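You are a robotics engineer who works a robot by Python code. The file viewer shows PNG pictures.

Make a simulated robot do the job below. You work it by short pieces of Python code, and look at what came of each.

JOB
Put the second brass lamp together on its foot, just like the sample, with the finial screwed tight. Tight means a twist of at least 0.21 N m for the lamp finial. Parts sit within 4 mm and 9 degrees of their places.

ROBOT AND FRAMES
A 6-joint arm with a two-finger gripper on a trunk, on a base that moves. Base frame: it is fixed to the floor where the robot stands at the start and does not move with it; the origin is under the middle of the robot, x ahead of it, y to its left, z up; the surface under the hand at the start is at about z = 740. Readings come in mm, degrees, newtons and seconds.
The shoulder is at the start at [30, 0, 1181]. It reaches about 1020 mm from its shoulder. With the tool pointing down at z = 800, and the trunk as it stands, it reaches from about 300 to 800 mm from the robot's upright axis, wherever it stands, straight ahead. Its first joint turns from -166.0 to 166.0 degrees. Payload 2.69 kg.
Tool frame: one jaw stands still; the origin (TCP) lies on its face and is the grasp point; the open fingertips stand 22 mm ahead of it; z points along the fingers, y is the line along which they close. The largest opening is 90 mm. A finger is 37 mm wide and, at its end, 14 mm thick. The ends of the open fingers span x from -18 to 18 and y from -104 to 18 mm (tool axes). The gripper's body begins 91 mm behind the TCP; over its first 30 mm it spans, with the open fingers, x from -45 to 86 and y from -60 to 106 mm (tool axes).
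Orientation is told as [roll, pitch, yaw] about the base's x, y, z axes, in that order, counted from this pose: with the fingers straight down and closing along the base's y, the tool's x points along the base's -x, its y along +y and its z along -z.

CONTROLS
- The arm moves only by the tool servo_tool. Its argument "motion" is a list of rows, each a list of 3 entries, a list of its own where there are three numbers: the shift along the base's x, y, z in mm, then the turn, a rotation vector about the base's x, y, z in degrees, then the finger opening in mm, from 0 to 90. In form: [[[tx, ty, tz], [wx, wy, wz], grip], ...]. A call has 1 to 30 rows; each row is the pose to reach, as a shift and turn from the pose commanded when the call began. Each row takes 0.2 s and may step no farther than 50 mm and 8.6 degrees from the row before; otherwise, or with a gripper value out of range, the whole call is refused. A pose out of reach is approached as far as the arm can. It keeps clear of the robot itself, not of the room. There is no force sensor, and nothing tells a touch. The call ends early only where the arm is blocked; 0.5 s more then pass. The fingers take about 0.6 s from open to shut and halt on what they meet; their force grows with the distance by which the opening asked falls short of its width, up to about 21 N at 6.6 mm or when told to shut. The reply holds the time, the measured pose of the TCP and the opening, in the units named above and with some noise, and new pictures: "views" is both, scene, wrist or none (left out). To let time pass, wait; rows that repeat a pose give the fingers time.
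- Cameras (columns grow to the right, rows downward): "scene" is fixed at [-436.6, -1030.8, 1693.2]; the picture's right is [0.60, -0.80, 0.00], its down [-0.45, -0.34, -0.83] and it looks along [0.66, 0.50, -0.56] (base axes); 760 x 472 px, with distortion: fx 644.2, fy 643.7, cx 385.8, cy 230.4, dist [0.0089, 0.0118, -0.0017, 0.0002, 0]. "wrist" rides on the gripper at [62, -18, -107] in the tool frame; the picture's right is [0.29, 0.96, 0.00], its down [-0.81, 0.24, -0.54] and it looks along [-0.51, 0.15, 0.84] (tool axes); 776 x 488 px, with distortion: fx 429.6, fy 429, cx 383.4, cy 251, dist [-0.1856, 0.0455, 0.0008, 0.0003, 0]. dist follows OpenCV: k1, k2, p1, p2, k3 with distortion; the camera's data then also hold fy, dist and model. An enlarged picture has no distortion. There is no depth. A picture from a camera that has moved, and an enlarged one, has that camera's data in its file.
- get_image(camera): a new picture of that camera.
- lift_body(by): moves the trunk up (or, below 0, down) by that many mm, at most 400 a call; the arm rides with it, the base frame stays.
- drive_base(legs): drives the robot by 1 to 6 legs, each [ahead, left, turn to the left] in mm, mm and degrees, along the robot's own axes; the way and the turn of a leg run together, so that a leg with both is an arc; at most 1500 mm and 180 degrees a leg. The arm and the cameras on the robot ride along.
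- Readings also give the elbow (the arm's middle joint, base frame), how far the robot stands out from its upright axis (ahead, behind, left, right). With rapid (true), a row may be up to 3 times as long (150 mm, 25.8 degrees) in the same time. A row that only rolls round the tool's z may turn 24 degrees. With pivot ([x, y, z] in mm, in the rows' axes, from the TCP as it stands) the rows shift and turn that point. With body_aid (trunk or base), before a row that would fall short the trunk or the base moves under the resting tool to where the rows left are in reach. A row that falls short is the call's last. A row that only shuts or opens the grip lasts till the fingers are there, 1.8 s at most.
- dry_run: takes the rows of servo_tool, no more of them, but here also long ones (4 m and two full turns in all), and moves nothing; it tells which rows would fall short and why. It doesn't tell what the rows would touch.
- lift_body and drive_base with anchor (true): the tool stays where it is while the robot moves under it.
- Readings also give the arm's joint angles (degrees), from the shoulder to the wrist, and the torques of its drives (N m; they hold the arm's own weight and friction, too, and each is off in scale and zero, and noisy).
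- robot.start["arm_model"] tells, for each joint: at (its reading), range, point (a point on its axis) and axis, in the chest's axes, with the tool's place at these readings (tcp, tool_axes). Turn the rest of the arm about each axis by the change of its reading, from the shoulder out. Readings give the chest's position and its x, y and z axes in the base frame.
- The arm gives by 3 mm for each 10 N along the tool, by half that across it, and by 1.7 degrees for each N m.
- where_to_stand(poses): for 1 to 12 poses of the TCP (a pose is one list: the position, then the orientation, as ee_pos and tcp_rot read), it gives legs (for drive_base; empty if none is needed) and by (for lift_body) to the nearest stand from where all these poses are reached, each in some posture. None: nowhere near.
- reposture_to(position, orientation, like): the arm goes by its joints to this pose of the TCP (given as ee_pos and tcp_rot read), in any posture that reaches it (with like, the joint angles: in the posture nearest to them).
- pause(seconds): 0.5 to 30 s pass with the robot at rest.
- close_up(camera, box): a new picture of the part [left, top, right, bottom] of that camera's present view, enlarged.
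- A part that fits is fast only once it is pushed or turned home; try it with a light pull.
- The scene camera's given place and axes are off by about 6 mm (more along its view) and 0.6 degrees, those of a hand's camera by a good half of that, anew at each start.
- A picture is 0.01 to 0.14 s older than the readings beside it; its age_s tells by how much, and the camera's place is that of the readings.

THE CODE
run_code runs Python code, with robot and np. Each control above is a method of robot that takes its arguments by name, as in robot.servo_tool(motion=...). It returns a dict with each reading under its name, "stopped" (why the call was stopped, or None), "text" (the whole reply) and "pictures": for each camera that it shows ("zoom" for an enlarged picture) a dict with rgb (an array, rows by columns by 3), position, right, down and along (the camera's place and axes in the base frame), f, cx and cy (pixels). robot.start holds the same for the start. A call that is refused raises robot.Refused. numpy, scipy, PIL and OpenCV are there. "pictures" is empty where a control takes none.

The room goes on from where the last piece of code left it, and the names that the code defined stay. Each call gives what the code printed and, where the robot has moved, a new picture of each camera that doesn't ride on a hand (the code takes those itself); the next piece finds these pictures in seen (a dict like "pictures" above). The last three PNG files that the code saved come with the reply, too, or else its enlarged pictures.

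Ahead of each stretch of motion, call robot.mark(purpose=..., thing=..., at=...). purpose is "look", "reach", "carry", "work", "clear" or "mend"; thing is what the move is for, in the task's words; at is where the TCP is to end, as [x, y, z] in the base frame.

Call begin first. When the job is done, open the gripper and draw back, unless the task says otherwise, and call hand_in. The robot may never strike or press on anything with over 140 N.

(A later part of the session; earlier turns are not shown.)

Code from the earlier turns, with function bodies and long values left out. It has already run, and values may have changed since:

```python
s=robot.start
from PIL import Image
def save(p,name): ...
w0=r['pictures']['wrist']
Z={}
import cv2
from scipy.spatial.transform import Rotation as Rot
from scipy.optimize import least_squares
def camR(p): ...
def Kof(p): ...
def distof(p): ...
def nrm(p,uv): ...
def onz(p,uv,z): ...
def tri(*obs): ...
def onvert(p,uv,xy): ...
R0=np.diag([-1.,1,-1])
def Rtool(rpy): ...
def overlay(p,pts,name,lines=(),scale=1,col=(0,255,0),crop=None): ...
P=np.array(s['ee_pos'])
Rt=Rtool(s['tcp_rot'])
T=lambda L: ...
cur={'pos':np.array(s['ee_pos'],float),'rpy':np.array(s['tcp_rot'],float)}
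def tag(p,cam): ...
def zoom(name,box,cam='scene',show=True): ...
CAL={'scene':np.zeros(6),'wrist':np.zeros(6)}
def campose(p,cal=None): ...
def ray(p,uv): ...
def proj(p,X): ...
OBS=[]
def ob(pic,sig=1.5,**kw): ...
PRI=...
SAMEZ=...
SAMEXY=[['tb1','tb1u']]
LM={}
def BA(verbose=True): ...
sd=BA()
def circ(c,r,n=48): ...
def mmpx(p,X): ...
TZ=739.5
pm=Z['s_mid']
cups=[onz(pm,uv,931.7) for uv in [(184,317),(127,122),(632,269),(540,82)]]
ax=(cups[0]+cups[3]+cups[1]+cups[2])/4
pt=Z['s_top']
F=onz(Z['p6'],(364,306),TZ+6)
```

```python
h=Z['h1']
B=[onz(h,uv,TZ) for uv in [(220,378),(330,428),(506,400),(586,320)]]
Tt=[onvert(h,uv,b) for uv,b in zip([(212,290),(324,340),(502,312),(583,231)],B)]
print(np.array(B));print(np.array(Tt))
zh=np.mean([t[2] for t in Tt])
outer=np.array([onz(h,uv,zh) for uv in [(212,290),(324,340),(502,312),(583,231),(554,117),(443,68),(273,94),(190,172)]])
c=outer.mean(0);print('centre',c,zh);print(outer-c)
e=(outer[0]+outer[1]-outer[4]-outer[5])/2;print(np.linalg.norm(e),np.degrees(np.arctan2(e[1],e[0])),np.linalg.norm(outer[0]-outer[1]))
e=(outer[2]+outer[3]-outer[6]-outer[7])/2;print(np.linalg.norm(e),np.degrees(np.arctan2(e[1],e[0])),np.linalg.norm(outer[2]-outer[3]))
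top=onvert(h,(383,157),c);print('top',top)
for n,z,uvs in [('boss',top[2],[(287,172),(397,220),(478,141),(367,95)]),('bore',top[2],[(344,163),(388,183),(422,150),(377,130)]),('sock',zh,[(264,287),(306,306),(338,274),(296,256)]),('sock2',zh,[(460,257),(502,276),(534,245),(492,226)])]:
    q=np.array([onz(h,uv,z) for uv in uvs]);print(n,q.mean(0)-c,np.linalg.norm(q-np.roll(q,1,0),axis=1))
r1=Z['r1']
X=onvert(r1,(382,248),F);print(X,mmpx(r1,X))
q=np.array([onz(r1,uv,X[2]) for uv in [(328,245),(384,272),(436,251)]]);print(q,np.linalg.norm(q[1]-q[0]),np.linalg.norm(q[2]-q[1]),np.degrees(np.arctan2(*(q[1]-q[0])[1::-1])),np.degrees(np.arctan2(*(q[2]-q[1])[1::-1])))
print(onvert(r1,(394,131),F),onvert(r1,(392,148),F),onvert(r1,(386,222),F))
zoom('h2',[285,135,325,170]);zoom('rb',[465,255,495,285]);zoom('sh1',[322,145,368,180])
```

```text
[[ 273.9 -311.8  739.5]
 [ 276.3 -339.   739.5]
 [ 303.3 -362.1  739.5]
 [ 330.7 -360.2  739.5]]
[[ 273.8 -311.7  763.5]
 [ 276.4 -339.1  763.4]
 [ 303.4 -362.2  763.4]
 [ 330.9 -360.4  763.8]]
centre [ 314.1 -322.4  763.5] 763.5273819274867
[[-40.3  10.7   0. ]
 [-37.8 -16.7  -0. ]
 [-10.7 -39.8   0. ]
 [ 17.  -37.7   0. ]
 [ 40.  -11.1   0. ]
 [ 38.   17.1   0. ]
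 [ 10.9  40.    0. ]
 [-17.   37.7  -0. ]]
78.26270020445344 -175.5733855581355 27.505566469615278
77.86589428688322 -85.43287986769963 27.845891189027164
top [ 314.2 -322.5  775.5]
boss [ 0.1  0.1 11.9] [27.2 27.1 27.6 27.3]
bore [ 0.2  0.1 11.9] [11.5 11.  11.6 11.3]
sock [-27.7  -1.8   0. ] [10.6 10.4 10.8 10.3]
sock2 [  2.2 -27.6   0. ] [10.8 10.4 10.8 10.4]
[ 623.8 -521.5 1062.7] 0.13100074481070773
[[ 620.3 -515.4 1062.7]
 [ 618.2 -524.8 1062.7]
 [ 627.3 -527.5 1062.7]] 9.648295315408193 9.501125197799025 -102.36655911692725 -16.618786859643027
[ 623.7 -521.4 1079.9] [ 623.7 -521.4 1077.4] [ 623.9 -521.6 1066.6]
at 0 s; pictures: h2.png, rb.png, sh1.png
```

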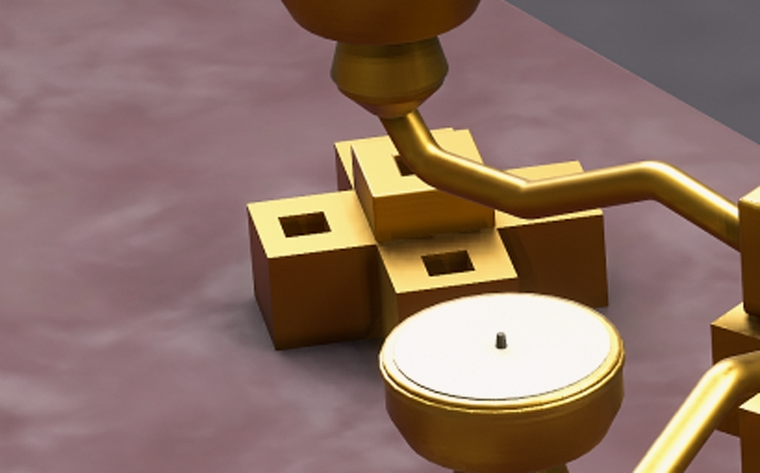

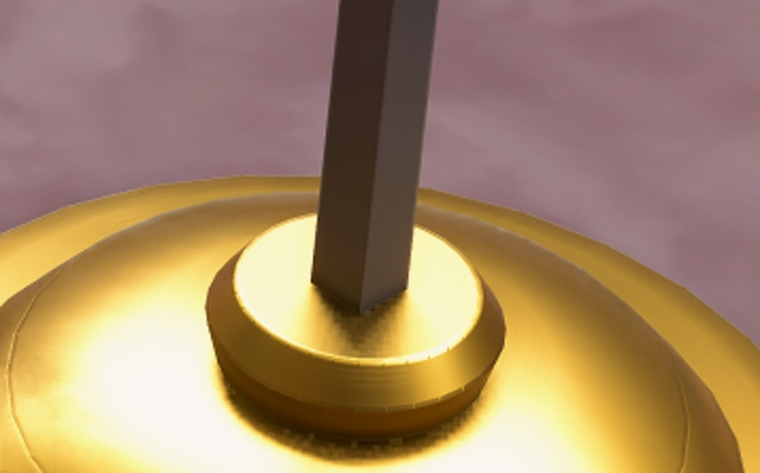

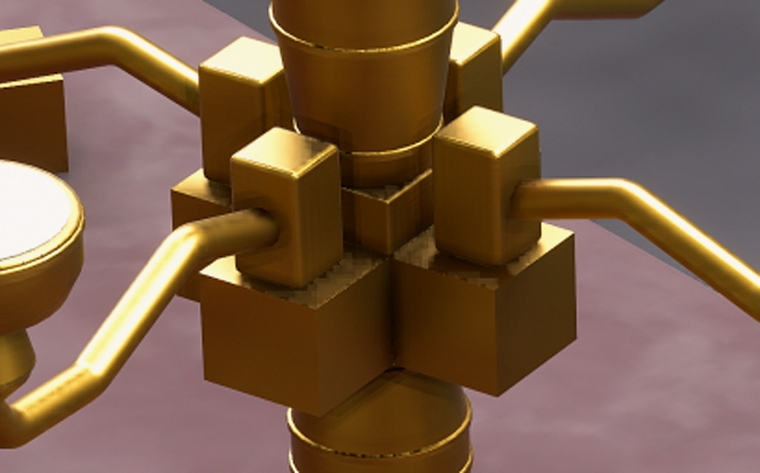

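```python
r=robot.get_image(camera='scene');S0=Z['S0']=tag(r['pictures']['scene'],'scene')
print('near edge',[onz(S0,uv,TZ) for uv in [(195,285),(280,372),(365,458)]])
print('far edge',[onz(S0,uv,TZ) for uv in [(300,124),(450,210),(588,290)]])
print('right edge',[onz(S0,uv,TZ) for uv in [(378,445),(588,292)]])
X,e=tri((Z['g1'],(388,272)),(Z['w1'],(68,400)));print('hinge',(X-P)@Rt,e)
sh=Z['sh1']
# corners of the sample's lower hub
yaw=np.radians(4.4);u=np.array([np.cos(yaw),np.sin(yaw),0]);v=np.array([-np.sin(yaw),np.cos(yaw),0])
for n,uv,xy in [('lobe top',(316,308),ax-39*u-13.75*v),('lobe bot',(322,416),ax-39*u-13.75*v),('lobe top',(497,287),ax-39*v-13.75*u),('lobe bot',(499,396),ax-39*v-13.75*u),('boss top',(387,203),ax-13.75*(u+v)),('head top',(285,150),ax-27.7*u),('head top',(486,130),ax-27.7*v)]:
    X=onvert(sh,uv,xy);print(n,X,X[:2]-xy[:2])
for n,uv,xy in [('up lobe top',(339,402),ax-39*u-13.75*v),('up lobe bot',(341,456),ax-39*u-13.75*v),('up head',(322,324),ax-27.7*u),('up head',(421,314),ax-27.7*v)]:
    X=onvert(pt,uv,xy);print(n,X,X[:2]-xy[:2])
uc=np.array([onz(pt,uv,1058) for uv in [(235,293),(193,180),(534,267),(476,156)]]);print(uc-ax)
h2=Z['h2']
b=[onz(h2,uv,TZ) for uv in [(276,350),(254,292),(608,305)]];t=[onvert(h2,uv,x) for uv,x in zip([(266,258),(247,203),(602,208)],b)];print(b,t)
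o2=np.array([onz(h2,uv,TZ+24) for uv in [(266,258),(247,203),(334,142),(579,161),(602,208),(517,277),(395,292),(305,224),(448,262)]]);print(o2)
zoom('base',[0,290,300,472])
```

```text
near edge [array([245. ,  11.3, 739.5]), array([ 165.7, -336.9,  739.5]), array([ 108.6, -594.2,  739.5])]
far edge [array([1036.4,  408.3,  739.5]), array([ 876.1, -294.2,  739.5]), array([ 773.2, -730.4,  739.5])]
right edge [array([ 143.4, -596.2,  739.5]), array([ 766.3, -733.1,  739.5])]
hinge [ 13.4 -48.2 -82.2] [1.190354204866546, 1.1903542048663156]
lobe top [696.2 -58.8 873.2] [ 0.2 -0.3]
lobe bot [696.4 -59.  849.1] [ 0.4 -0.5]
lobe top [723.3 -82.1 873.5] [ 0.3 -0.3]
lobe bot [723.2 -81.9 849.2] [ 0.1 -0.2]
boss top [721.2 -56.6 884.7] [ 0. -0.]
head top [706.2 -43.9 898.7] [-0.  0.]
head top [736.2 -69.8 898.6] [ 0.3 -0.3]
up lobe top [696.2 -58.8 998.4] [ 0.2 -0.3]
up lobe bot [696.2 -58.7 974.8] [ 0.2 -0.2]
up head [ 705.7  -43.4 1024.4] [-0.5  0.6]
up head [ 736.   -69.5 1024.8] [ 0.1 -0.1]
[[-83.3  -6.  126.3]
 [ -8.2  81.6 126.3]
 [  5.2 -82.6 126.3]
 [ 81.1   5.6 126.3]]
[array([834.2, 234.2, 739.5]), array([852. , 257.6, 739.5]), array([896.4, 187.5, 739.5])] [array([833.8, 234.6, 763.3]), array([852.1, 257.5, 762.6]), array([896.3, 187.6, 764.7])]
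[[833.4 234.3 763.5]
 [850.8 256.3 763.5]
 [885.7 261.1 763.5]
 [912.6 208.9 763.5]
 [898.  189.1 763.5]
 [860.8 182.3 763.5]
 [838.8 199.6 763.5]
 [851.1 238.5 763.5]
 [856.8 199.7 763.5]]
at 0 s; pictures: base.png
```

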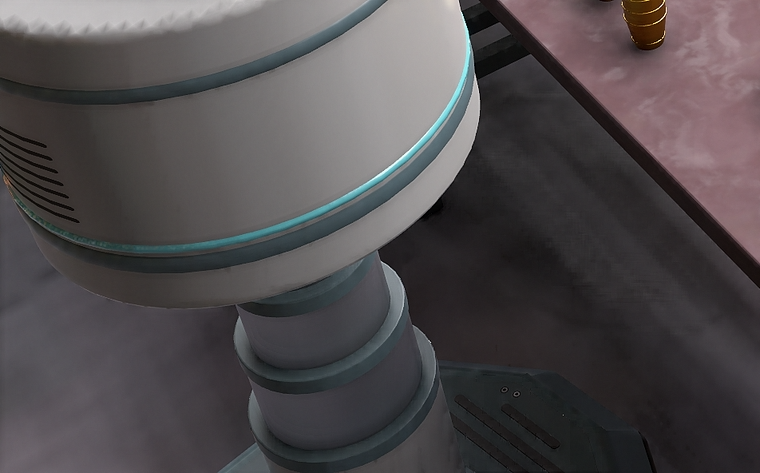

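```python
def toolplane(p,uv,axis,val):
    o,d=ray(p,uv);o=(o-p['P'])@p['Rt'];d=d@p['Rt'];return o+d*(val-o[axis])/d[axis]
zoom('w2',[0,80,200,320],'wrist')
for uv in [(110,88),(147,86),(163,209),(134,212),(68,400)]: print(uv,toolplane(Z['w1'],uv,0,15))
overlay(S0,[], 'o1.png',[circ([2,0,z],r) for z,r in [(1010,165),(760,180),(720,180),(400,75)]],scale=2,crop=(0,150,380,472))
```

```text
(110, 88) [ 15.  -75.6 -38.3]
(147, 86) [ 15.  -72.2 -35.3]
(163, 209) [ 15.  -54.  -60.8]
(134, 212) [ 15.  -56.4 -62.2]
(68, 400) [ 15.  -46.9 -84.3]
at 0 s; pictures: w2.png, o1.png
```

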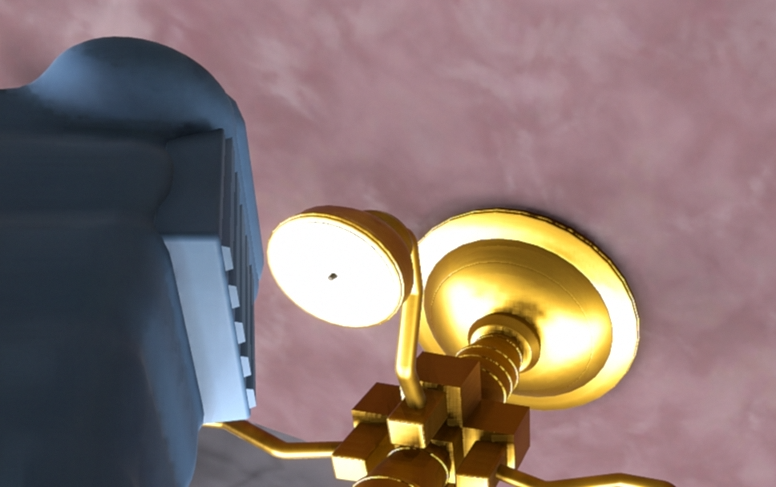

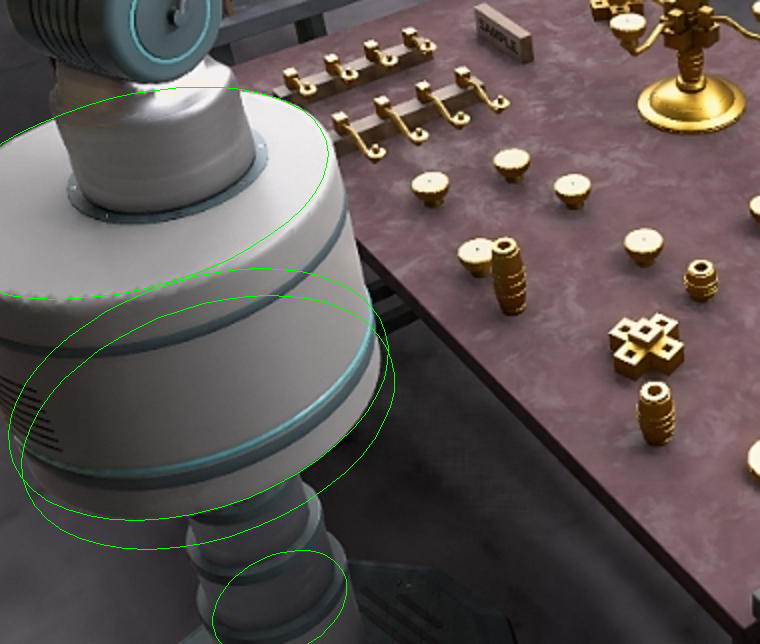

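```python
def zoomat(name,X,half_mm,cam='scene',show=True):
    base=dict(S0) if cam=='scene' else wristnow()
    c=proj(base,X)[0];hp=half_mm/mmpx(base,X)
    W,H=(760,472) if cam=='scene' else (776,488)
    hx=hp*W/H
    b=[max(0,c[0]-hx),max(0,c[1]-hp),min(W,c[0]+hx),min(H,c[1]+hp)]
    return zoom(name,b,cam,show)
def wristnow():
    r=robot.get_image(camera='wrist');return tag(r['pictures']['wrist'],'wrist')
for i in range(4):
    r=robot.get_image(camera='wrist');print({k:v for k,v in r.items() if k not in('pictures','text')},r['pictures']['wrist']['position'],r['pictures']['wrist']['along'].tolist())
zoomat('m1',[229.5,-409,772],48);zoomat('l1',[283,-151,785],56);zoomat('c1',[678,-297,757],32)
```

```text
{'stopped': None, 'taken': ''} [ 449.6   81.5 1160.1] [0.5116, 0.1539, -0.8454]
{'stopped': None, 'taken': ''} [ 449.6   81.5 1160.1] [0.5116, 0.1539, -0.8454]
{'stopped': None, 'taken': ''} [ 449.6   81.5 1160.1] [0.5116, 0.1539, -0.8454]
{'stopped': None, 'taken': ''} [ 449.6   81.5 1160.1] [0.5116, 0.1539, -0.8454]
at 0 s; pictures: m1.png, l1.png, c1.png
```

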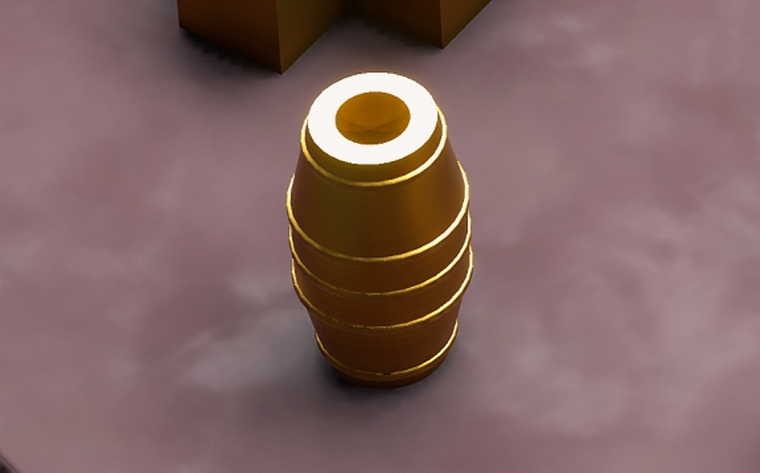

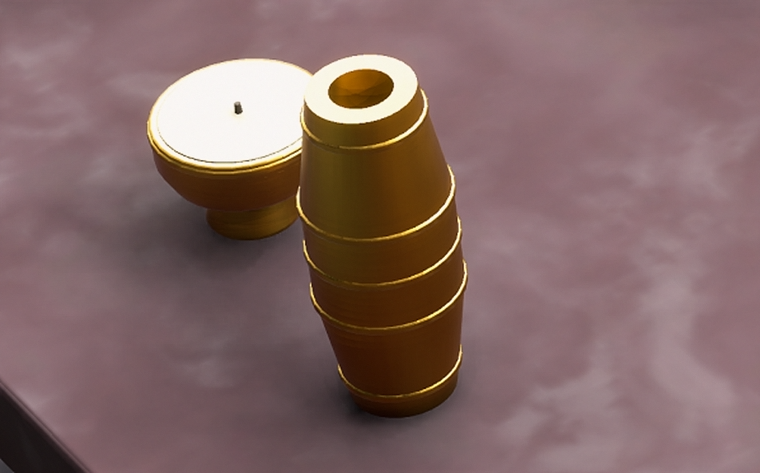

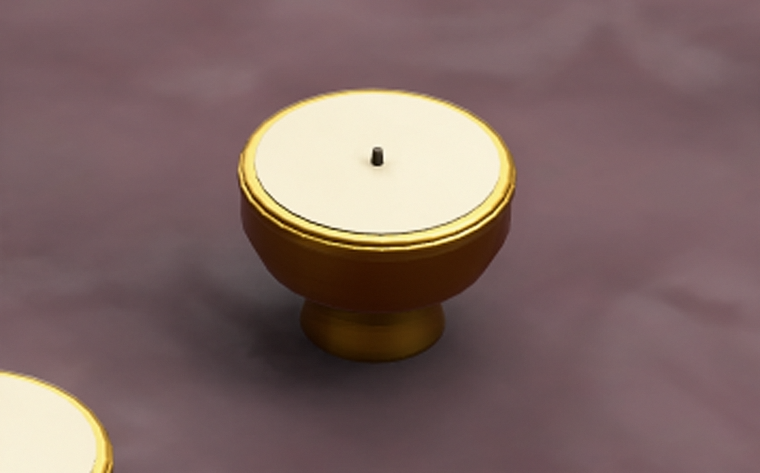

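```python
def gam(name,g=0.55):
    a=Z[name]['rgb']/255.;Image.fromarray((a**g*255).astype(np.uint8)).save(name+'.png')
zoomat('m2',[229.5,-409.3,804.5],16);zoomat('d2',[272,-525,748],26);zoomat('k2',[425,-308,765],32)
gam('m2',.7);gam('d2',.7);gam('k2',.7)
```

```text
at 0 s; pictures: m2.png, d2.png, k2.png
```

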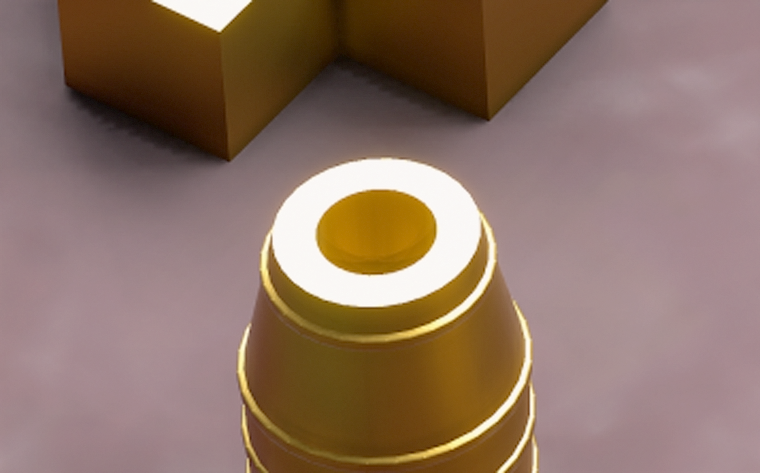

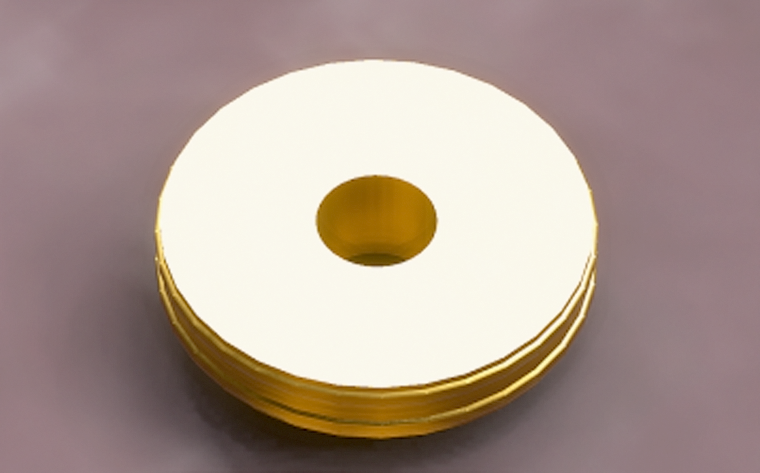

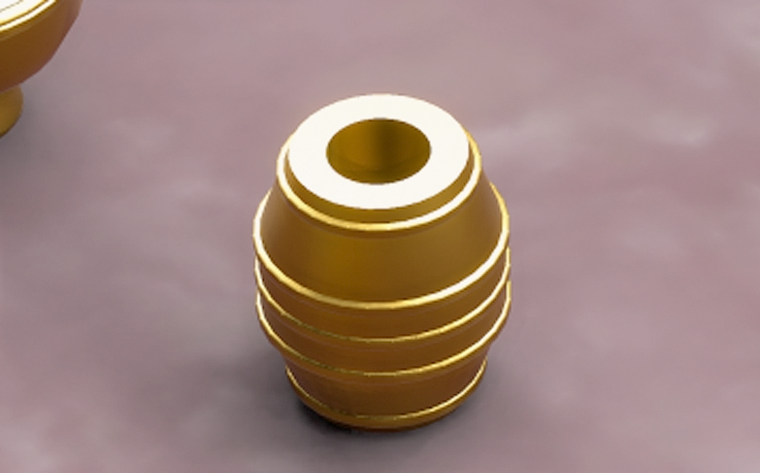

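```python
from scipy.ndimage import map_coordinates, gaussian_filter
def chan(p,mode):
    a=p['rgb'].astype(float)
    if mode=='white': return a.min(2)
    if mode=='gold': return (a[...,0]+a[...,1])/2-a[...,2]
    return a.mean(2)
def edgefit(items,x0,sig=None,rng=(8,4,3),show=None,prior=None):
    """items: list of (picture, model(x)->list of polylines, mode, sign) ; sign: +1 brighter on the left-normal side, 0 any"""
    x=np.array(x0,float)
    ims=[[gaussian_filter(c,1.) for c in (np.moveaxis(p['rgb'].astype(float),2,0) if m=='rgb' else [chan(p,m)])] for p,_,m in items]
    for rg in rng:
        T=[]
        for (p,f,m),im in zip(items,ims):
            A=[];N=[]
            for L in f(x):
                q=proj(p,L);t=np.gradient(q,axis=0);t/=np.linalg.norm(t,axis=1)[:,None]+1e-9;A.append(q);N.append(np.c_[-t[:,1],t[:,0]])
            q=np.vstack(A);n=np.vstack(N);ss=np.arange(-rg-1,rg+1.01,.25)
            S=q[:,None]+n[:,None]*ss[None,:,None]
            g=np.sqrt(sum(np.gradient(map_coordinates(c,[S[...,1],S[...,0]],order=1,mode='nearest'),axis=1)**2 for c in im))
            g[:,:4]=0;g[:,-4:]=0
            k=g.argmax(1);w=np.minimum(g.max(1)/1.5,1)
            H,W=im[0].shape;w*=(q[:,0]>2)&(q[:,0]<W-3)&(q[:,1]>2)&(q[:,1]<H-3)
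            T.append((q+n*ss[k][:,None],n,w))
        def res(x):
            r=[((proj(p,np.vstack(f(x)))-t)*n).sum(1)*w for (p,f,m),(t,n,w) in zip(items,T)]
            if prior is not None: r.append((x-np.array(x0))/np.array(prior))
            return np.concatenate(r)
        so=least_squares(res,x,loss='cauchy',f_scale=.8);x=so.x
    return x,float(np.median(np.abs(so.fun)))
def fitcirc(p,c,r,mode='white',rng=(14,6,3),fixr=False):
    f=lambda x:[circ([x[0],x[1],c[2]],r if fixr else x[2],72)]
    x,e=edgefit([(p,f,mode)],[c[0],c[1],r],rng=rng,prior=[50,50,50]);return np.array([x[0],x[1],c[2]]),x[2],e
PART={}
for n,c,r,rin in [('med',[229.5,-409.3,TZ+64.5],13,7.6),('long',[283,-151.4,TZ+90],13,7.6),('short',[424.8,-307.8,TZ+42],13,7.6),('disc',[272,-525,TZ+11],27,7.6)]:
    p=zoomat('t_'+n,c,32,show=False);a=fitcirc(p,c,r);b=fitcirc(p,a[0],rin);print(n,a,b);PART[n]=b[0]
CUP=[]
for pic,uv in [('p1',(168,124)),('p1',(360,67)),('p1',(504,129)),('p1',(280,285)),('p1',(671,262)),('p4',(293,230)),('p4',(138,339)),('p3',(633,158))]:
    c=onz(Z[pic],uv,TZ+31);p=zoomat('t_cup%d'%len(CUP),c,32,show=False);a=fitcirc(p,c,20);print('cup',a);CUP.append(a[0])
c=CUP[5];overlay(Z['c1'],[c],'o1.png',[circ(c,19.5),circ(c-[0,0,2],21.5),circ(c-[0,0,12],21.5),circ(c-[0,0,31],11.5)])
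c=PART['med'];overlay(Z['m1'],[c],'o2.png',[circ(c,13),circ(c-[0,0,22],18),circ(c-[0,0,43],18),circ(c-[0,0,64.5],13)])
c=PART['disc'];overlay(Z['d2'],[c],'o3.png',[circ(c,27.5),circ(c-[0,0,6],27.5),circ(c-[0,0,11],22)])
```

```text
med (array([ 230.1, -408.5,  804. ]), np.float64(12.965459437486178), 0.22106819435164796) (array([ 230.1, -408.5,  804. ]), np.float64(7.530030813163291), 0.12490955131022952)
long (array([ 282.3, -151.9,  829.5]), np.float64(12.959837212910148), 0.2202440099831105) (array([ 282.3, -151.9,  829.5]), np.float64(7.547849313780232), 0.1250233022503068)
short (array([ 425.1, -308.1,  781.5]), np.float64(12.973362994975842), 0.208282141155556) (array([ 425.2, -308.1,  781.5]), np.float64(7.544539937129745), 0.20837397151801076)
disc (array([ 271.4, -525.2,  750.5]), np.float64(27.026518312517513), 0.24391551833623004) (array([ 271.5, -525.2,  750.5]), np.float64(7.574782556151525), 0.015698753270806567)
cup (array([365.3,  72.7, 770.5]), np.float64(21.546321294065564), 0.5349420687601163)
cup (array([462. ,  30.1, 770.5]), np.float64(21.41978662319417), 0.30859565417101403)
cup (array([466.4, -71.6, 770.5]), np.float64(21.407943355995943), 0.41491183453629776)
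cup (array([306.6, -74.6, 770.5]), np.float64(21.59344282209346), 0.4630178983120007)
cup (array([ 433.9, -215.2,  770.5]), np.float64(21.401814377187044), 0.4773254767526419)
cup (array([ 679.6, -296.5,  770.5]), np.float64(20.157297064509063), 0.5544065472201951)
cup (array([ 577.3, -289.4,  770.5]), np.float64(20.017286169600155), 0.4653606946404627)
cup (array([ 386.6, -573. ,  770.5]), np.float64(21.390723960356706), 0.47637357636983113)
at 0 s; pictures: o1.png, o2.png, o3.png
```

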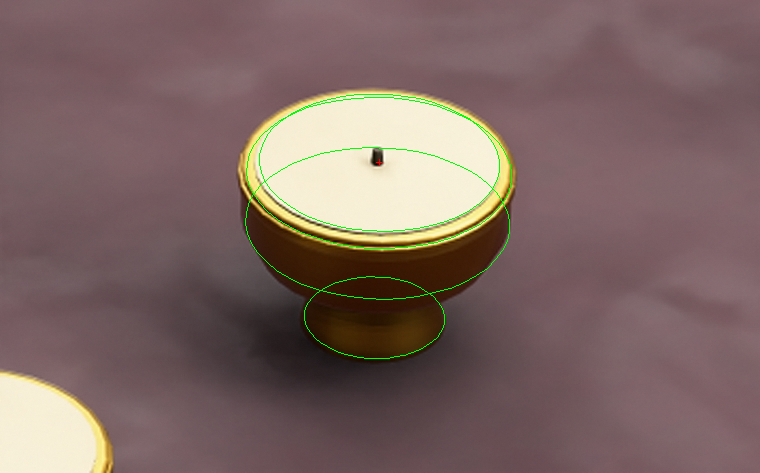

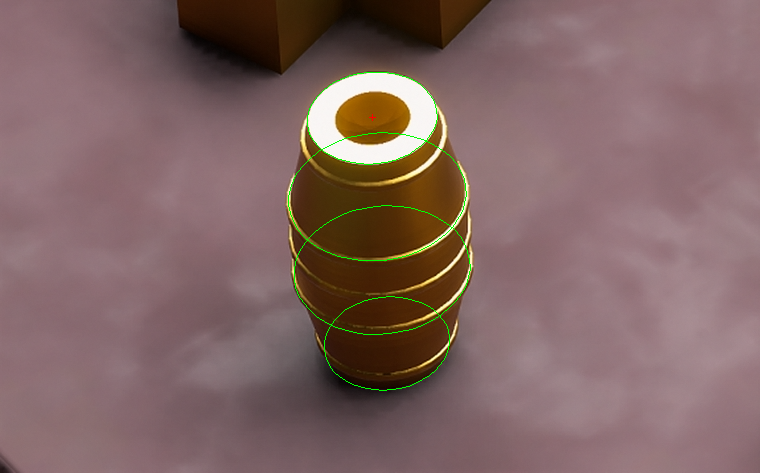

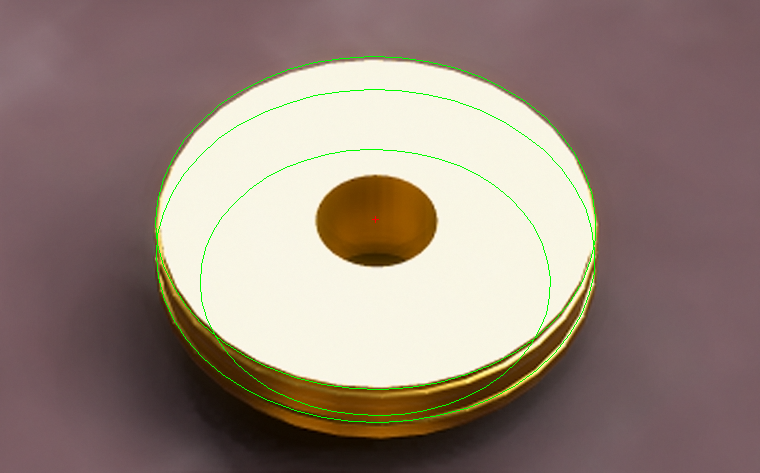

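```python
def Rat(az,th=0): return Rot.from_euler('xyz',[0,-th,az],degrees=True).as_matrix()@R0
def dirv(a): return np.array([np.cos(np.radians(a)),np.sin(np.radians(a)),0.])
UP=np.array([0,0,1.])
AM=s['arm_model'];last=dict(s)
def fk(q,ch=None,all=False):
    R=np.eye(3);t=np.zeros(3);pts=[];axs=[]
    for i in range(7):
        a=np.array(AM['axis'][i]);p=np.array(AM['point'][i]);pts.append(R@p+t);axs.append(R@a)
        if np.linalg.norm(a)<.5: continue
        Ri=Rot.from_rotvec(a/np.linalg.norm(a)*np.radians(q[i]-AM['at'][i])).as_matrix()
        t=t+R@(p-Ri@p);R=R@Ri
    c,A=ch if ch is not None else (np.array(last['chest position']),np.array(last['chest axes']).T)
    P_=c+A@(R@np.array(AM['tcp'])+t);R_=A@R@np.array(AM['tool_axes']).T
    return (P_,R_,np.array([c+A@p for p in pts]),np.array([A@a for a in axs])) if all else (P_,R_)
def ik(P_,R_,q0=None,ch=None):
    q0=np.array(q0 if q0 is not None else last['joint angles'],float);ii=[0,1,3,4,5,6]
    def f(x):
        q=q0.copy();q[ii]=x;p,R=fk(q,ch);return np.r_[p-P_,Rot.from_matrix(R@R_.T).as_rotvec()*200]
    so=least_squares(f,q0[ii]);q=q0.copy();q[ii]=so.x;return q,float(np.linalg.norm(so.fun))
cmd={'p':cur['pos'].copy(),'az':0.,'th':-0.2,'g':90.}
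LOG=[]
def upd(r,quiet=False):
    global last
    last=r;cur['pos']=np.array(r['ee_pos'],float);cur['rpy']=np.array(r['tcp_rot'],float);LOG.append({k:v for k,v in r.items() if k not in('pictures','text')})
    if not quiet: print('t',r['time_s'],'pos',r['ee_pos'],'err',np.round(cur['pos']-cmd['p'],1),'rpy',r['tcp_rot'],'g',r['gripper_width'],'q',r['joint angles'],'tq',r['joint torques'],'STOP '+str(r['stopped']) if r['stopped'] else '')
def W(p=None,az=None,th=None,g=None,d=None,r=60,v=None): return dict(p=p,az=az,th=th,g=g,d=d,r=r,v=v)
def plan(wps,v=45,w=8.0,acc=16,vend=None):
    S=[np.r_[cmd['p'],cmd['az'],cmd['th'],cmd['g']]];rad=[0];vs=[]
    for k in wps:
        a=S[-1].copy()
        if k['p'] is not None: a[:3]=k['p']
        if k['d'] is not None: a[:3]+=k['d']
        for j,n in ((3,'az'),(4,'th'),(5,'g')):
            if k[n] is not None: a[j]=k[n]
        S.append(a);rad.append(k['r']);vs.append(k['v'] or v)
    S=np.array(S);met=lambda d:max(np.linalg.norm(d[:3]),np.hypot(d[3],d[4])*v/w,1e-6)
    Ls=[met(S[i+1]-S[i]) for i in range(len(S)-1)];pts=[S[0]];vl=[vs[0]]
    def line(a,b,vv):
        for t in np.linspace(0,1,max(2,int(met(b-a)/.5)+2))[1:]: pts.append(a+(b-a)*t);vl.append(vv)
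    for i in range(1,len(S)):
        if i<len(S)-1 and rad[i]>0:
            ra=min(rad[i],Ls[i-1]/2);rb=min(rad[i],Ls[i]/2)
            a=S[i]+(S[i-1]-S[i])*ra/Ls[i-1];b=S[i]+(S[i+1]-S[i])*rb/Ls[i];line(pts[-1],a,vs[i-1])
            for t in np.linspace(0,1,int(ra+rb)*2+3)[1:]: pts.append((1-t)**2*a+2*t*(1-t)*S[i]+t*t*b);vl.append(vs[i-1]*(1-t)+vs[i]*t)
        else: line(pts[-1],S[i],vs[i-1])
    pts=np.array(pts);ds=np.array([met(d) for d in np.diff(pts,axis=0)]);vl=np.array(vl,float);vl[0]=min(vl[0],3);vl[-1]=min(vl[-1],3)
    for i in range(1,len(vl)): vl[i]=min(vl[i],np.sqrt(vl[i-1]**2+2*acc*ds[i-1]))
    for i in range(len(vl)-2,-1,-1): vl[i]=min(vl[i],np.sqrt(vl[i+1]**2+2*acc*ds[i]))
    tt=np.r_[0,np.cumsum(ds/((vl[1:]+vl[:-1])/2))];n=max(1,int(np.ceil(tt[-1]-1e-6)))
    return np.array([[np.interp(t,tt,pts[:,j]) for j in range(6)] for t in np.linspace(0,tt[-1],n+1)[1:]])
def torows(tr):
    Rc=Rat(cmd['az'],cmd['th']);rows=[];pv=np.zeros(3)
    for a in tr:
        wv=Rot.from_matrix(Rat(a[3],a[4])@Rc.T).as_rotvec(degrees=True);nn=np.linalg.norm(wv)
        if nn>90:
            alt=wv-wv/nn*360
            if np.linalg.norm(alt-pv)<np.linalg.norm(wv-pv): wv=alt
        pv=wv;rows.append([np.round(a[:3]-cmd['p'],3).tolist(),np.round(wv,4).tolist(),float(np.clip(round(a[5],2),0,90))])
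    return rows
def run(tr,quiet=False,**kw):
    n=int(np.ceil(len(tr)/30))
    for part in np.array_split(np.array(tr),n):
        r=robot.servo_tool(motion=torows(part),**kw);a=part[-1]
        cmd.update(p=a[:3].copy(),az=a[3],th=a[4],g=a[5]);upd(r,quiet)
        if r['stopped']: print(r['text']);raise RuntimeError('stopped')
    return r
def go(*wps,quiet=False,**kw): return run(plan(wps,**kw),quiet)
def grip(g): return run([np.r_[cmd['p'],cmd['az'],cmd['th'],g]])
def check(tr,ch=None,q0=None):
    q=np.array(q0 if q0 is not None else last['joint angles']);Q=[];E=[]
    for a in tr:
        q,e=ik(a[:3],Rat(a[3],a[4]),q,ch);Q.append(q);E.append(e)
    Q=np.array(Q);print('rows',len(tr),'err',round(max(E),1),'min',Q.min(0),'max',Q.max(0),'step',np.abs(np.diff(Q,axis=0)).max(0) if len(Q)>1 else 0);return Q
def tcp_for(c,az,th,off): return np.array(c,float)-Rat(az,th)@np.array(off,float)
ROD=np.array([623.8,-521.5,1080.])
print(fk(s['joint angles']))
for n,c,az,th in [('med',[230,-408.5,772],-50,35),('rod top',[624,-521.5,1130],-40,35),('rod bot',[624,-521.5,817],-40,35),('hub',[314,-322,760],4.5,35),('hubtop',[624,-521.5,1120],-14.5,35),('hubbot',[624,-521.5,870],-14.5,35)]:
    print(n,ik(tcp_for(c,az,th,[0,-18,4]),Rat(az,th)))
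tr=plan([W([330,-200,930],-30,22,70),W(tcp_for([230,-408.5,772],-50,35,[0,-24,64]),-50,35,58)])
check(tr);print(robot.dry_run(motion=torows(tr))['text'])
```

```text
(array([ 507. ,   98.5, 1054.7]), array([[-1.,  0., -0.],
       [ 0.,  1.,  0.],
       [ 0.,  0., -1.]]))
med (array([ 66.5,  61.3,   0. , 133.9, -12.4, -49.6,  -5.6]), 4.910202664369407e-13)
rod top (array([39.8, 41.5,  0. , 74.9, -0.2, 28.6,  0.3]), 3.671692212776087e-13)
rod bot (array([39.8, 69.1,  0. , 73.6, -2.6,  2.3,  2.7]), 4.688376780103029e-11)
hub (array([ 65.2,  62.6,   0. , 128.4, -56.8, -40. , -16.2]), 1.7203675316874297e-13)
hubtop (array([ 45.2,  43.3,   0. ,  73.2,  29.7,  36.2, -50.6]), 1.8116725029659658e-13)
hubbot (array([  45.2,   64.2,    0. ,   74.4, -120.5,  -19.8,   96.2]), 3.87777625652209e-13)
rows 16 err 0.0 min [ -11.2   18.5    0.   113.4 -192.7    1.5   12.1] max [ 67.3  53.8   0.  151.3  -0.1  51.2 180.5] step [  7.4   5.5   0.    6.4 106.7   8.  103.7]
would fall short: row 8, 9, 10, 11, 12, 13, 14, 15, 16 (row 8: joint 3 at its end (1 is at the shoulder); short by 41.0 mm and 4.0 degrees; another posture of the arm reaches the last pose; with body_aid the robot looks for a place from which the rows are in reach)
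at 0 s; pictures: scene
```

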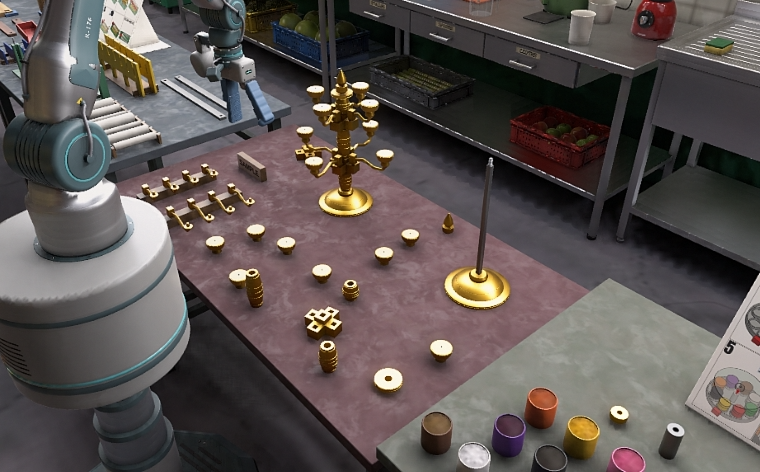

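```python
g1=Z['g1']
for uv in [(378,190),(441,165),(383,263),(444,238)]: print(uv,toolplane(g1,uv,1,-60))
def boxl(x0,x1,y0,y1,z0,z1):
    return [T([[x0,y0,z],[x1,y0,z],[x1,y1,z],[x0,y1,z],[x0,y0,z]]) for z in (z0,z1)]+[T([[x,y,z0],[x,y,z1]]) for x in(x0,x1) for y in (y0,y1)]
zoom('g2',[160,0,310,130],show=False)
overlay(Z['g2'],T([[0,0,-238]]),'o1.png',boxl(-27,27,-60,30,-91,-135)+[T(circ([0,0,z],r)) for z,r in[(-145,35),(-200,40)]])
for th in (25,28):
  for n,c,az in [('med',[230,-408.5,772],-12),('rod top',[624,-521.5,1130],-18),('rod bot',[624,-521.5,817],-18),('hub',[314,-322,770],4.5),('hubtop',[624,-521.5,1120],-14.5),('hubbot',[624,-521.5,880],-14.5)]:
    for dz in (0,-100):
      ch=(np.array(s['chest position'])+[0,0,dz],np.array(s['chest axes']).T)
      print(th,n,dz,ik(tcp_for(c,az,th,[0,-18,4]),Rat(az,th),[45,50,0,100,60,30,-90],ch)[0])
```

```text
(378, 190) [  23.9  -60.  -133.3]
(441, 165) [ -22.6  -60.  -133.9]
(383, 263) [ 26.8 -60.  -93.2]
(444, 238) [-18.9 -60.  -93.4]
25 med 0 [  74.1   57.3    0.   125.7  123.2   26.5 -186. ]
25 med -100 [  74.1   41.6    0.   131.6  103.4   22.6 -164.2]
25 rod top 0 [ 43.1  46.6   0.   62.   13.7  49.3 -32.1]
25 rod top -100 [ 43.1  44.6   0.   50.3  11.7  62.6 -28.5]
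25 rod bot 0 [ 43.1  71.4   0.   63.6  25.9  24.2 -46.9]
25 rod bot -100 [ 43.1  61.2   0.   68.   21.3  29.6 -41.8]
25 hub 0 [  59.7   57.6    0.   129.1  127.    28.5 -192.6]
25 hub -100 [  59.7   41.2    0.   135.2  108.6   23.7 -172. ]
25 hubtop 0 [ 43.6  47.4   0.   62.1  15.7  49.4 -37.2]
25 hubtop -100 [ 43.6  45.    0.   51.1  13.4  62.3 -33.1]
25 hubbot 0 [ 43.6  65.    0.   66.4  25.3  28.8 -49.3]
25 hubbot -100 [ 43.6  56.1   0.   67.8  20.6  35.7 -43.8]
28 med 0 [  75.6   58.2    0.   126.   122.9   30.1 -187.5]
28 med -100 [  75.6   42.4    0.   132.2  106.4   26.  -168.8]
28 rod top 0 [ 43.5  45.1   0.   65.7  16.7  44.8 -34.9]
28 rod top -100 [ 43.5  42.5   0.   55.2  13.9  57.5 -30.4]
28 rod bot 0 [ 43.5  70.7   0.   66.5  35.   20.7 -56.1]
28 rod bot -100 [ 43.5  60.3   0.   71.   27.8  25.7 -48.3]
28 hub 0 [  61.3   58.5    0.   129.3  125.9   31.9 -193.5]
28 hub -100 [  61.3   42.1    0.   135.7  110.3   27.2 -175.6]
28 hubtop 0 [ 44.1  45.9   0.   65.7  19.1  45.1 -40.4]
28 hubtop -100 [ 44.1  43.    0.   55.7  16.   57.5 -35.4]
28 hubbot 0 [ 44.1  64.2   0.   69.2  32.8  25.4 -56.8]
28 hubbot -100 [ 44.1  55.1   0.   70.9  26.   31.9 -49.1]
at 0 s; pictures: o1.png
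```

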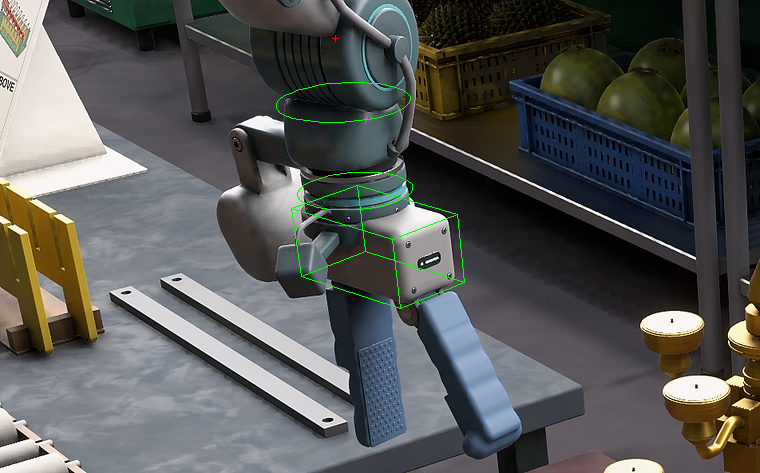

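```python
def chest(x=0,y=0,dz=0): return (np.array(s['chest position'])+[x,y,dz],np.array(s['chest axes']).T)
for dz in (-110,-140):
  for az in (-35,-25,-15,-5):
    print(dz,az,ik(tcp_for([230,-408.5,772],az,25,[-3,-18,6]),Rat(az,25),[45,50,0,100,60,30,-90],chest(0,0,dz))[0],ik(tcp_for([230,-408.5,850],az,25,[-3,-18,6]),Rat(az,25),[45,50,0,100,60,30,-90],chest(0,0,dz))[0])
  print('hub',ik(np.array([314,-322,768])-38*dirv(4.5)+14*dirv(94.5),Rat(4.5,12),[45,50,0,100,60,30,-90],chest(0,0,dz))[0])
  print('top',ik(tcp_for([624,-521.5,1135],-20,25,[-3,-18,6]),Rat(-20,25),[45,50,0,100,10,30,-20],chest(0,0,dz))[0])
  print('hubtop',ik(np.array([624,-521.5,1130])-38*dirv(-14.5)+14*dirv(75.5),Rat(-14.5,12),[45,50,0,100,10,30,-20],chest(0,0,dz))[0])
  for phi,az in ((165.5,-14.5),(75.5,-104.5),(-104.5,75.5),(-14.5,-194.5)):
    Pp=np.array([624,-521.5,935])+36*dirv(phi)+8*dirv(az+90)
    print('arm',phi,ik(Pp,Rat(az,12),[25,50,0,80,0,50,-az-25],chest(0,-185,dz)))
```

```text
-110 -35 [ 69.4  39.    0.  136.6 -40.7 -21.5   6.9] [  69.4   26.     0.   138.1  109.8   14.7 -142.3]
-110 -25 [  72.    39.3    0.   135.   302.5  -21.5 -348.6] [  72.    26.6    0.   136.5   92.3   18.  -136.5]
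-110 -15 [  74.1   39.7    0.   132.9  105.4   22.1 -163.1] [  74.1   27.5    0.   134.3   78.1   21.7 -133.7]
-110 -5 [  75.7   40.4    0.   130.4   88.9   23.5 -157.7] [  75.7   28.5    0.   131.7   66.5   25.8 -133. ]
hub [  57.9   38.     0.   134.3   79.5   10.8 -141.2]
top [ 43.   43.8   0.   49.5  10.6  63.9 -25.7]
hubtop [ 43.3  49.6   0.   37.6   5.8  82.4 -29.1]
arm 165.5 (array([ 30.8,  37.7,   0. ,  90.4,   5.1,  40.4, -19.8]), 1.1646661140159519e-09)
arm 75.5 (array([ 22.2,  47.9,   0. ,  71.1, -13.7,  60.2,  89.1]), 1.852174686197156e-10)
arm -104.5 (array([  36.3,   52.4,    0. ,   62.3,   11.8,   70.3, -116.3]), 1.6238823263418709e-13)
arm -14.5 (array([ 28.3,  68.4,   0. ,  30.1,  -2.9,  93.1, 166.3]), 3.7024446834838e-13)
-140 -35 [ 69.4  33.9   0.  137.5 -48.8 -18.5  15.5] [  69.4   21.2    0.   137.9   90.5   13.8 -122.4]
-140 -25 [  72.    34.3    0.   135.9  113.    19.6 -158.4] [  72.    22.     0.   136.3   77.6   18.4 -121.1]
-140 -15 [  74.1   35.     0.   133.8   95.7   21.4 -152.7] [  74.1   23.     0.   134.2   67.3   23.1 -122.1]
-140 -5 [  75.7   35.7    0.   131.2   80.3   23.9 -148.3] [  75.7   24.2    0.   131.6   58.6   27.9 -124.2]
hub [  57.9   33.2    0.   135.1   60.5   12.2 -121.8]
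top [ 43.   44.5   0.   43.6  10.2  68.9 -24.7]
hubtop [ 43.3  52.1   0.   28.1   5.7  89.3 -28.4]
arm 165.5 (array([ 30.8,  35.6,   0. ,  89.2,   4.8,  43.8, -19.4]), 1.3058603091186903e-13)
arm 75.5 (array([ 22.2,  46.1,   0. ,  69.6, -13.3,  63.3,  88.2]), 1.0442884558734768e-09)
arm -104.5 (array([  36.3,   50.8,    0. ,   60.6,   11.6,   73.5, -115.6]), 2.282563229678609e-13)
arm -14.5 (array([ 28.3,  68.3,   0. ,  25.7,  -2.9,  97.6, 166.1]), 1.7350826974988894e-10)
at 0 s; pictures: none, as the robot has not moved
```

```python
gp=tcp_for([230,-408.5,772],-10,25,[-3,-18,6])
robot.mark(purpose='reach',thing='medium spacer',at=gp.tolist())
r=robot.lift_body(by=-110);cmd['p']=cmd['p']+[0,0,-110];upd(r);print(r['chest position'])
Z['wB']=wristnow();save(Z['wB'],'wB.png')
pre=tcp_for([230,-408.5,772],-10,25,[-3,-24,86])
tr=plan([W([440,-150,935],-8,12,75,r=200),W([300,-350,900],-10,20,62,r=150),W(pre,-10,25,58)])
check(tr);print(robot.dry_run(motion=torows(tr))['text'])
```

```text
t 2.0 pos [511.0, 98.6, 942.7] err [ 0.6 -2.1 -0.5] rpy [-0.1, 0.2, 0.0] g 90.1 q [-11.7, 24.0, 0.0, 112.1, -0.1, 43.7, 11.8] tq [-0.43, -19.62, 0.72, -6.78, -0.11, -0.21, 0.04] 
[3.4, 0.6, 1071.0]
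rows 17 err 0.0 min [ -10.8   14.3    0.   113.    -0.6   17.9 -140.3] max [ 79.6  27.7   0.  136.   74.1  42.9  11.2] step [ 7.   2.5  0.   3.9  9.   3.7 15.2]
every row is in reach
at 2 s; pictures: scene, wB.png
```

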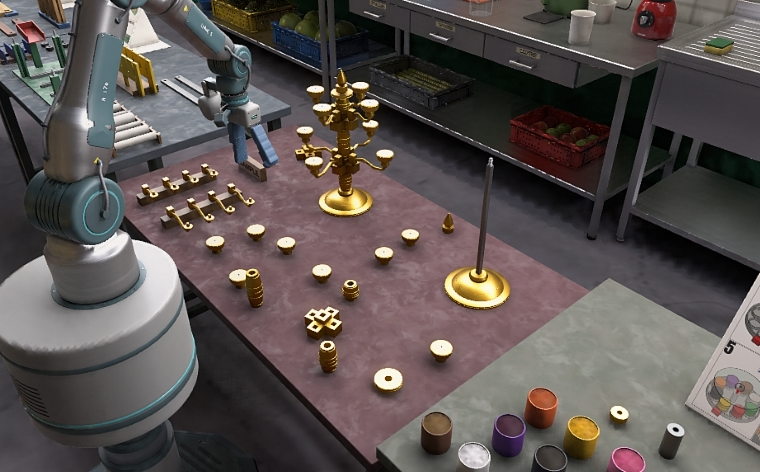

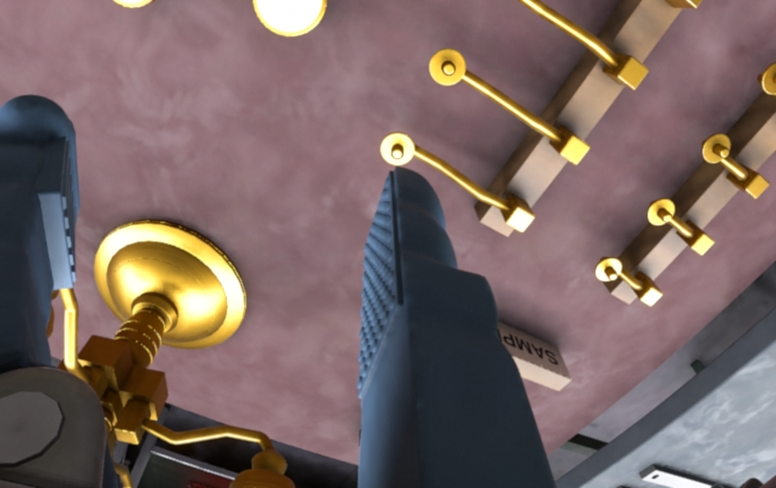

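```python
import time
for i in range(6):
    r=robot.get_image(camera='wrist');p=r['pictures']['wrist'];print(p['position'],p['along'].tolist(),p['age_s'])
print(robot.dry_run(motion=torows(tr[:2])).keys())
zoom('wBa',[370,0,670,250],'wrist');zoom('wBb',[560,110,776,330],'wrist');zoom('gB',[190,60,310,180])
print(Z['wBa']['position'],Z['wB']['position'])
```

```text
[ 450.3   81.7 1051. ] [0.5127, 0.1541, -0.8447] 0.043
[ 450.3   81.7 1051. ] [0.5127, 0.1541, -0.8447] 0.043
[ 450.3   81.7 1051. ] [0.5127, 0.1541, -0.8447] 0.043
[ 450.3   81.7 1051. ] [0.5127, 0.1541, -0.8447] 0.043
[ 450.3   81.7 1051. ] [0.5127, 0.1541, -0.8447] 0.043
[ 450.3   81.7 1051. ] [0.5127, 0.1541, -0.8447] 0.043
dict_keys(['stopped', 'text', 'every row is in reach', 'pictures'])
[ 450.3   81.7 1051. ] [ 450.3   81.7 1051. ]
at 2 s; pictures: scene, wBa.png, wBb.png, gB.png
```

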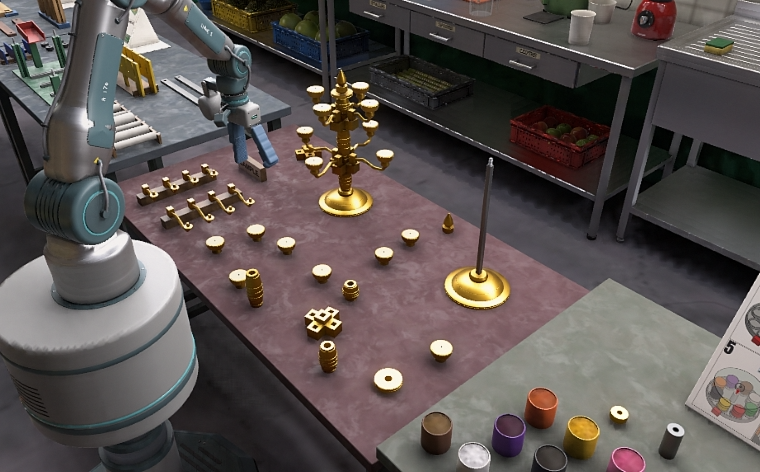

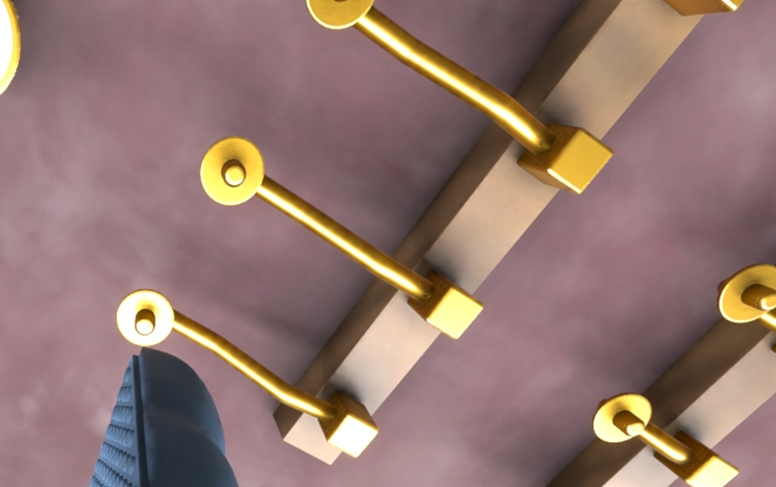

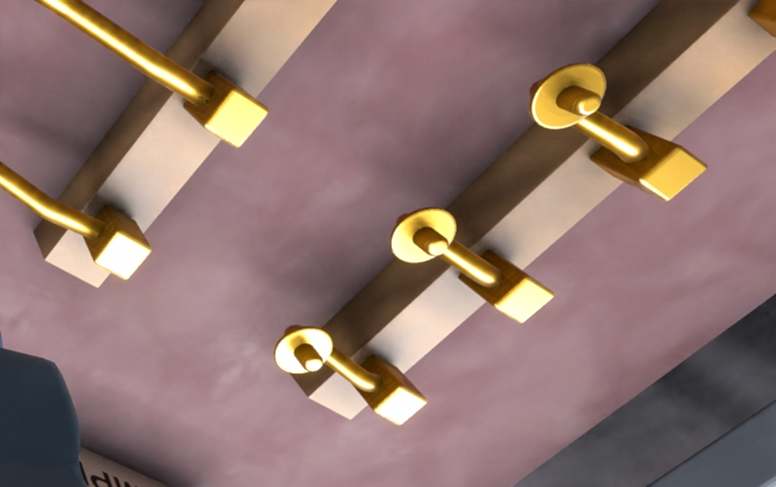

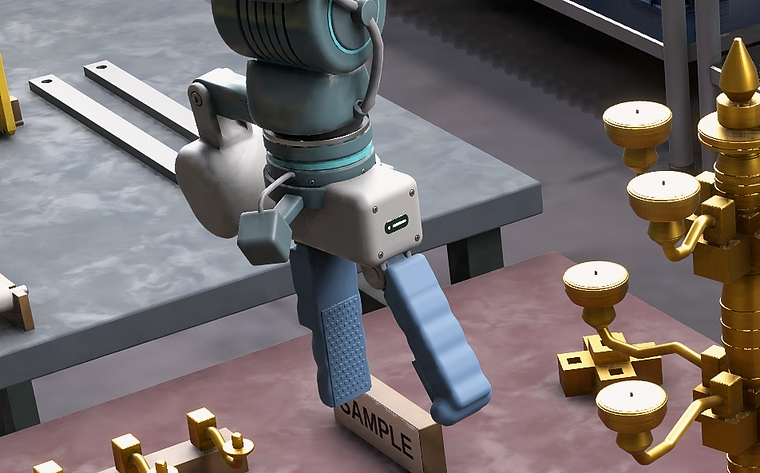

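```python
ob('wBa',L4h=(353,434),L3h=(454,312),L2h=(583,161),L4p=(145,324),L3p=(234,177))
ob('wBb',S4h=(400,405),S3h=(524,300),S2h=(672,173),S4p=(314,364),S3p=(437,247),S2p=(587,105))
ob('g1',2,T_s1=(391,195),T_s2=(431,179),T_s3=(398,246),T_s4=(437,230));ob('gB',2,T_s1=(375,209),T_s2=(411,192),T_s3=(381,255),T_s4=(417,237))
for n,uv in [('T_s1',(391,195)),('T_s2',(431,179)),('T_s3',(398,246)),('T_s4',(437,230))]: PRI[n]=(toolplane(g1,uv,1,-60),[10,2,10])
MOUNT=[]
def addmount(p,r):
    Rr=Rtool(r['tcp_rot']);MOUNT.append((Rr.T@(np.array(p['position'])-r['ee_pos']),Rr.T@camR(p)))
addmount(w0,s);addmount(Z['wB'],last)
tr=plan([W([440,-150,935],-8,12,75,r=200),W([300,-350,900],-10,20,62,r=150),W(pre,-10,25,58)])
r=run(tr);Z['wC']=wristnow();save(Z['wC'],'wC.png');addmount(Z['wC'],last)
for m,M in MOUNT: print(m,Rot.from_matrix(M@MOUNT[0][1].T).as_rotvec(degrees=True).round(2).tolist())
print(last['chest position'])
```

```text
t 6.5 pos [196.5, -378.4, 846.8] err [ 0.8 -0.3 -1.9] rpy [0.1, -25.1, -10.0] g 58.7 q [79.6, 27.5, 0.0, 136.3, 74.6, 24.4, -140.9] tq [0.44, -17.68, 1.04, -3.81, 0.07, 0.59, 0.09] 
[  61.2  -19.2 -106.7] [0.0, 0.0, 0.0]
[  61.1  -17.1 -108.1] [-0.12, -0.07, 0.02]
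[  61.5  -17.7 -108.9] [-0.02, 0.08, 0.08]
[1.6, -1.3, 1071.9]
at 7 s; pictures: scene, wC.png
```

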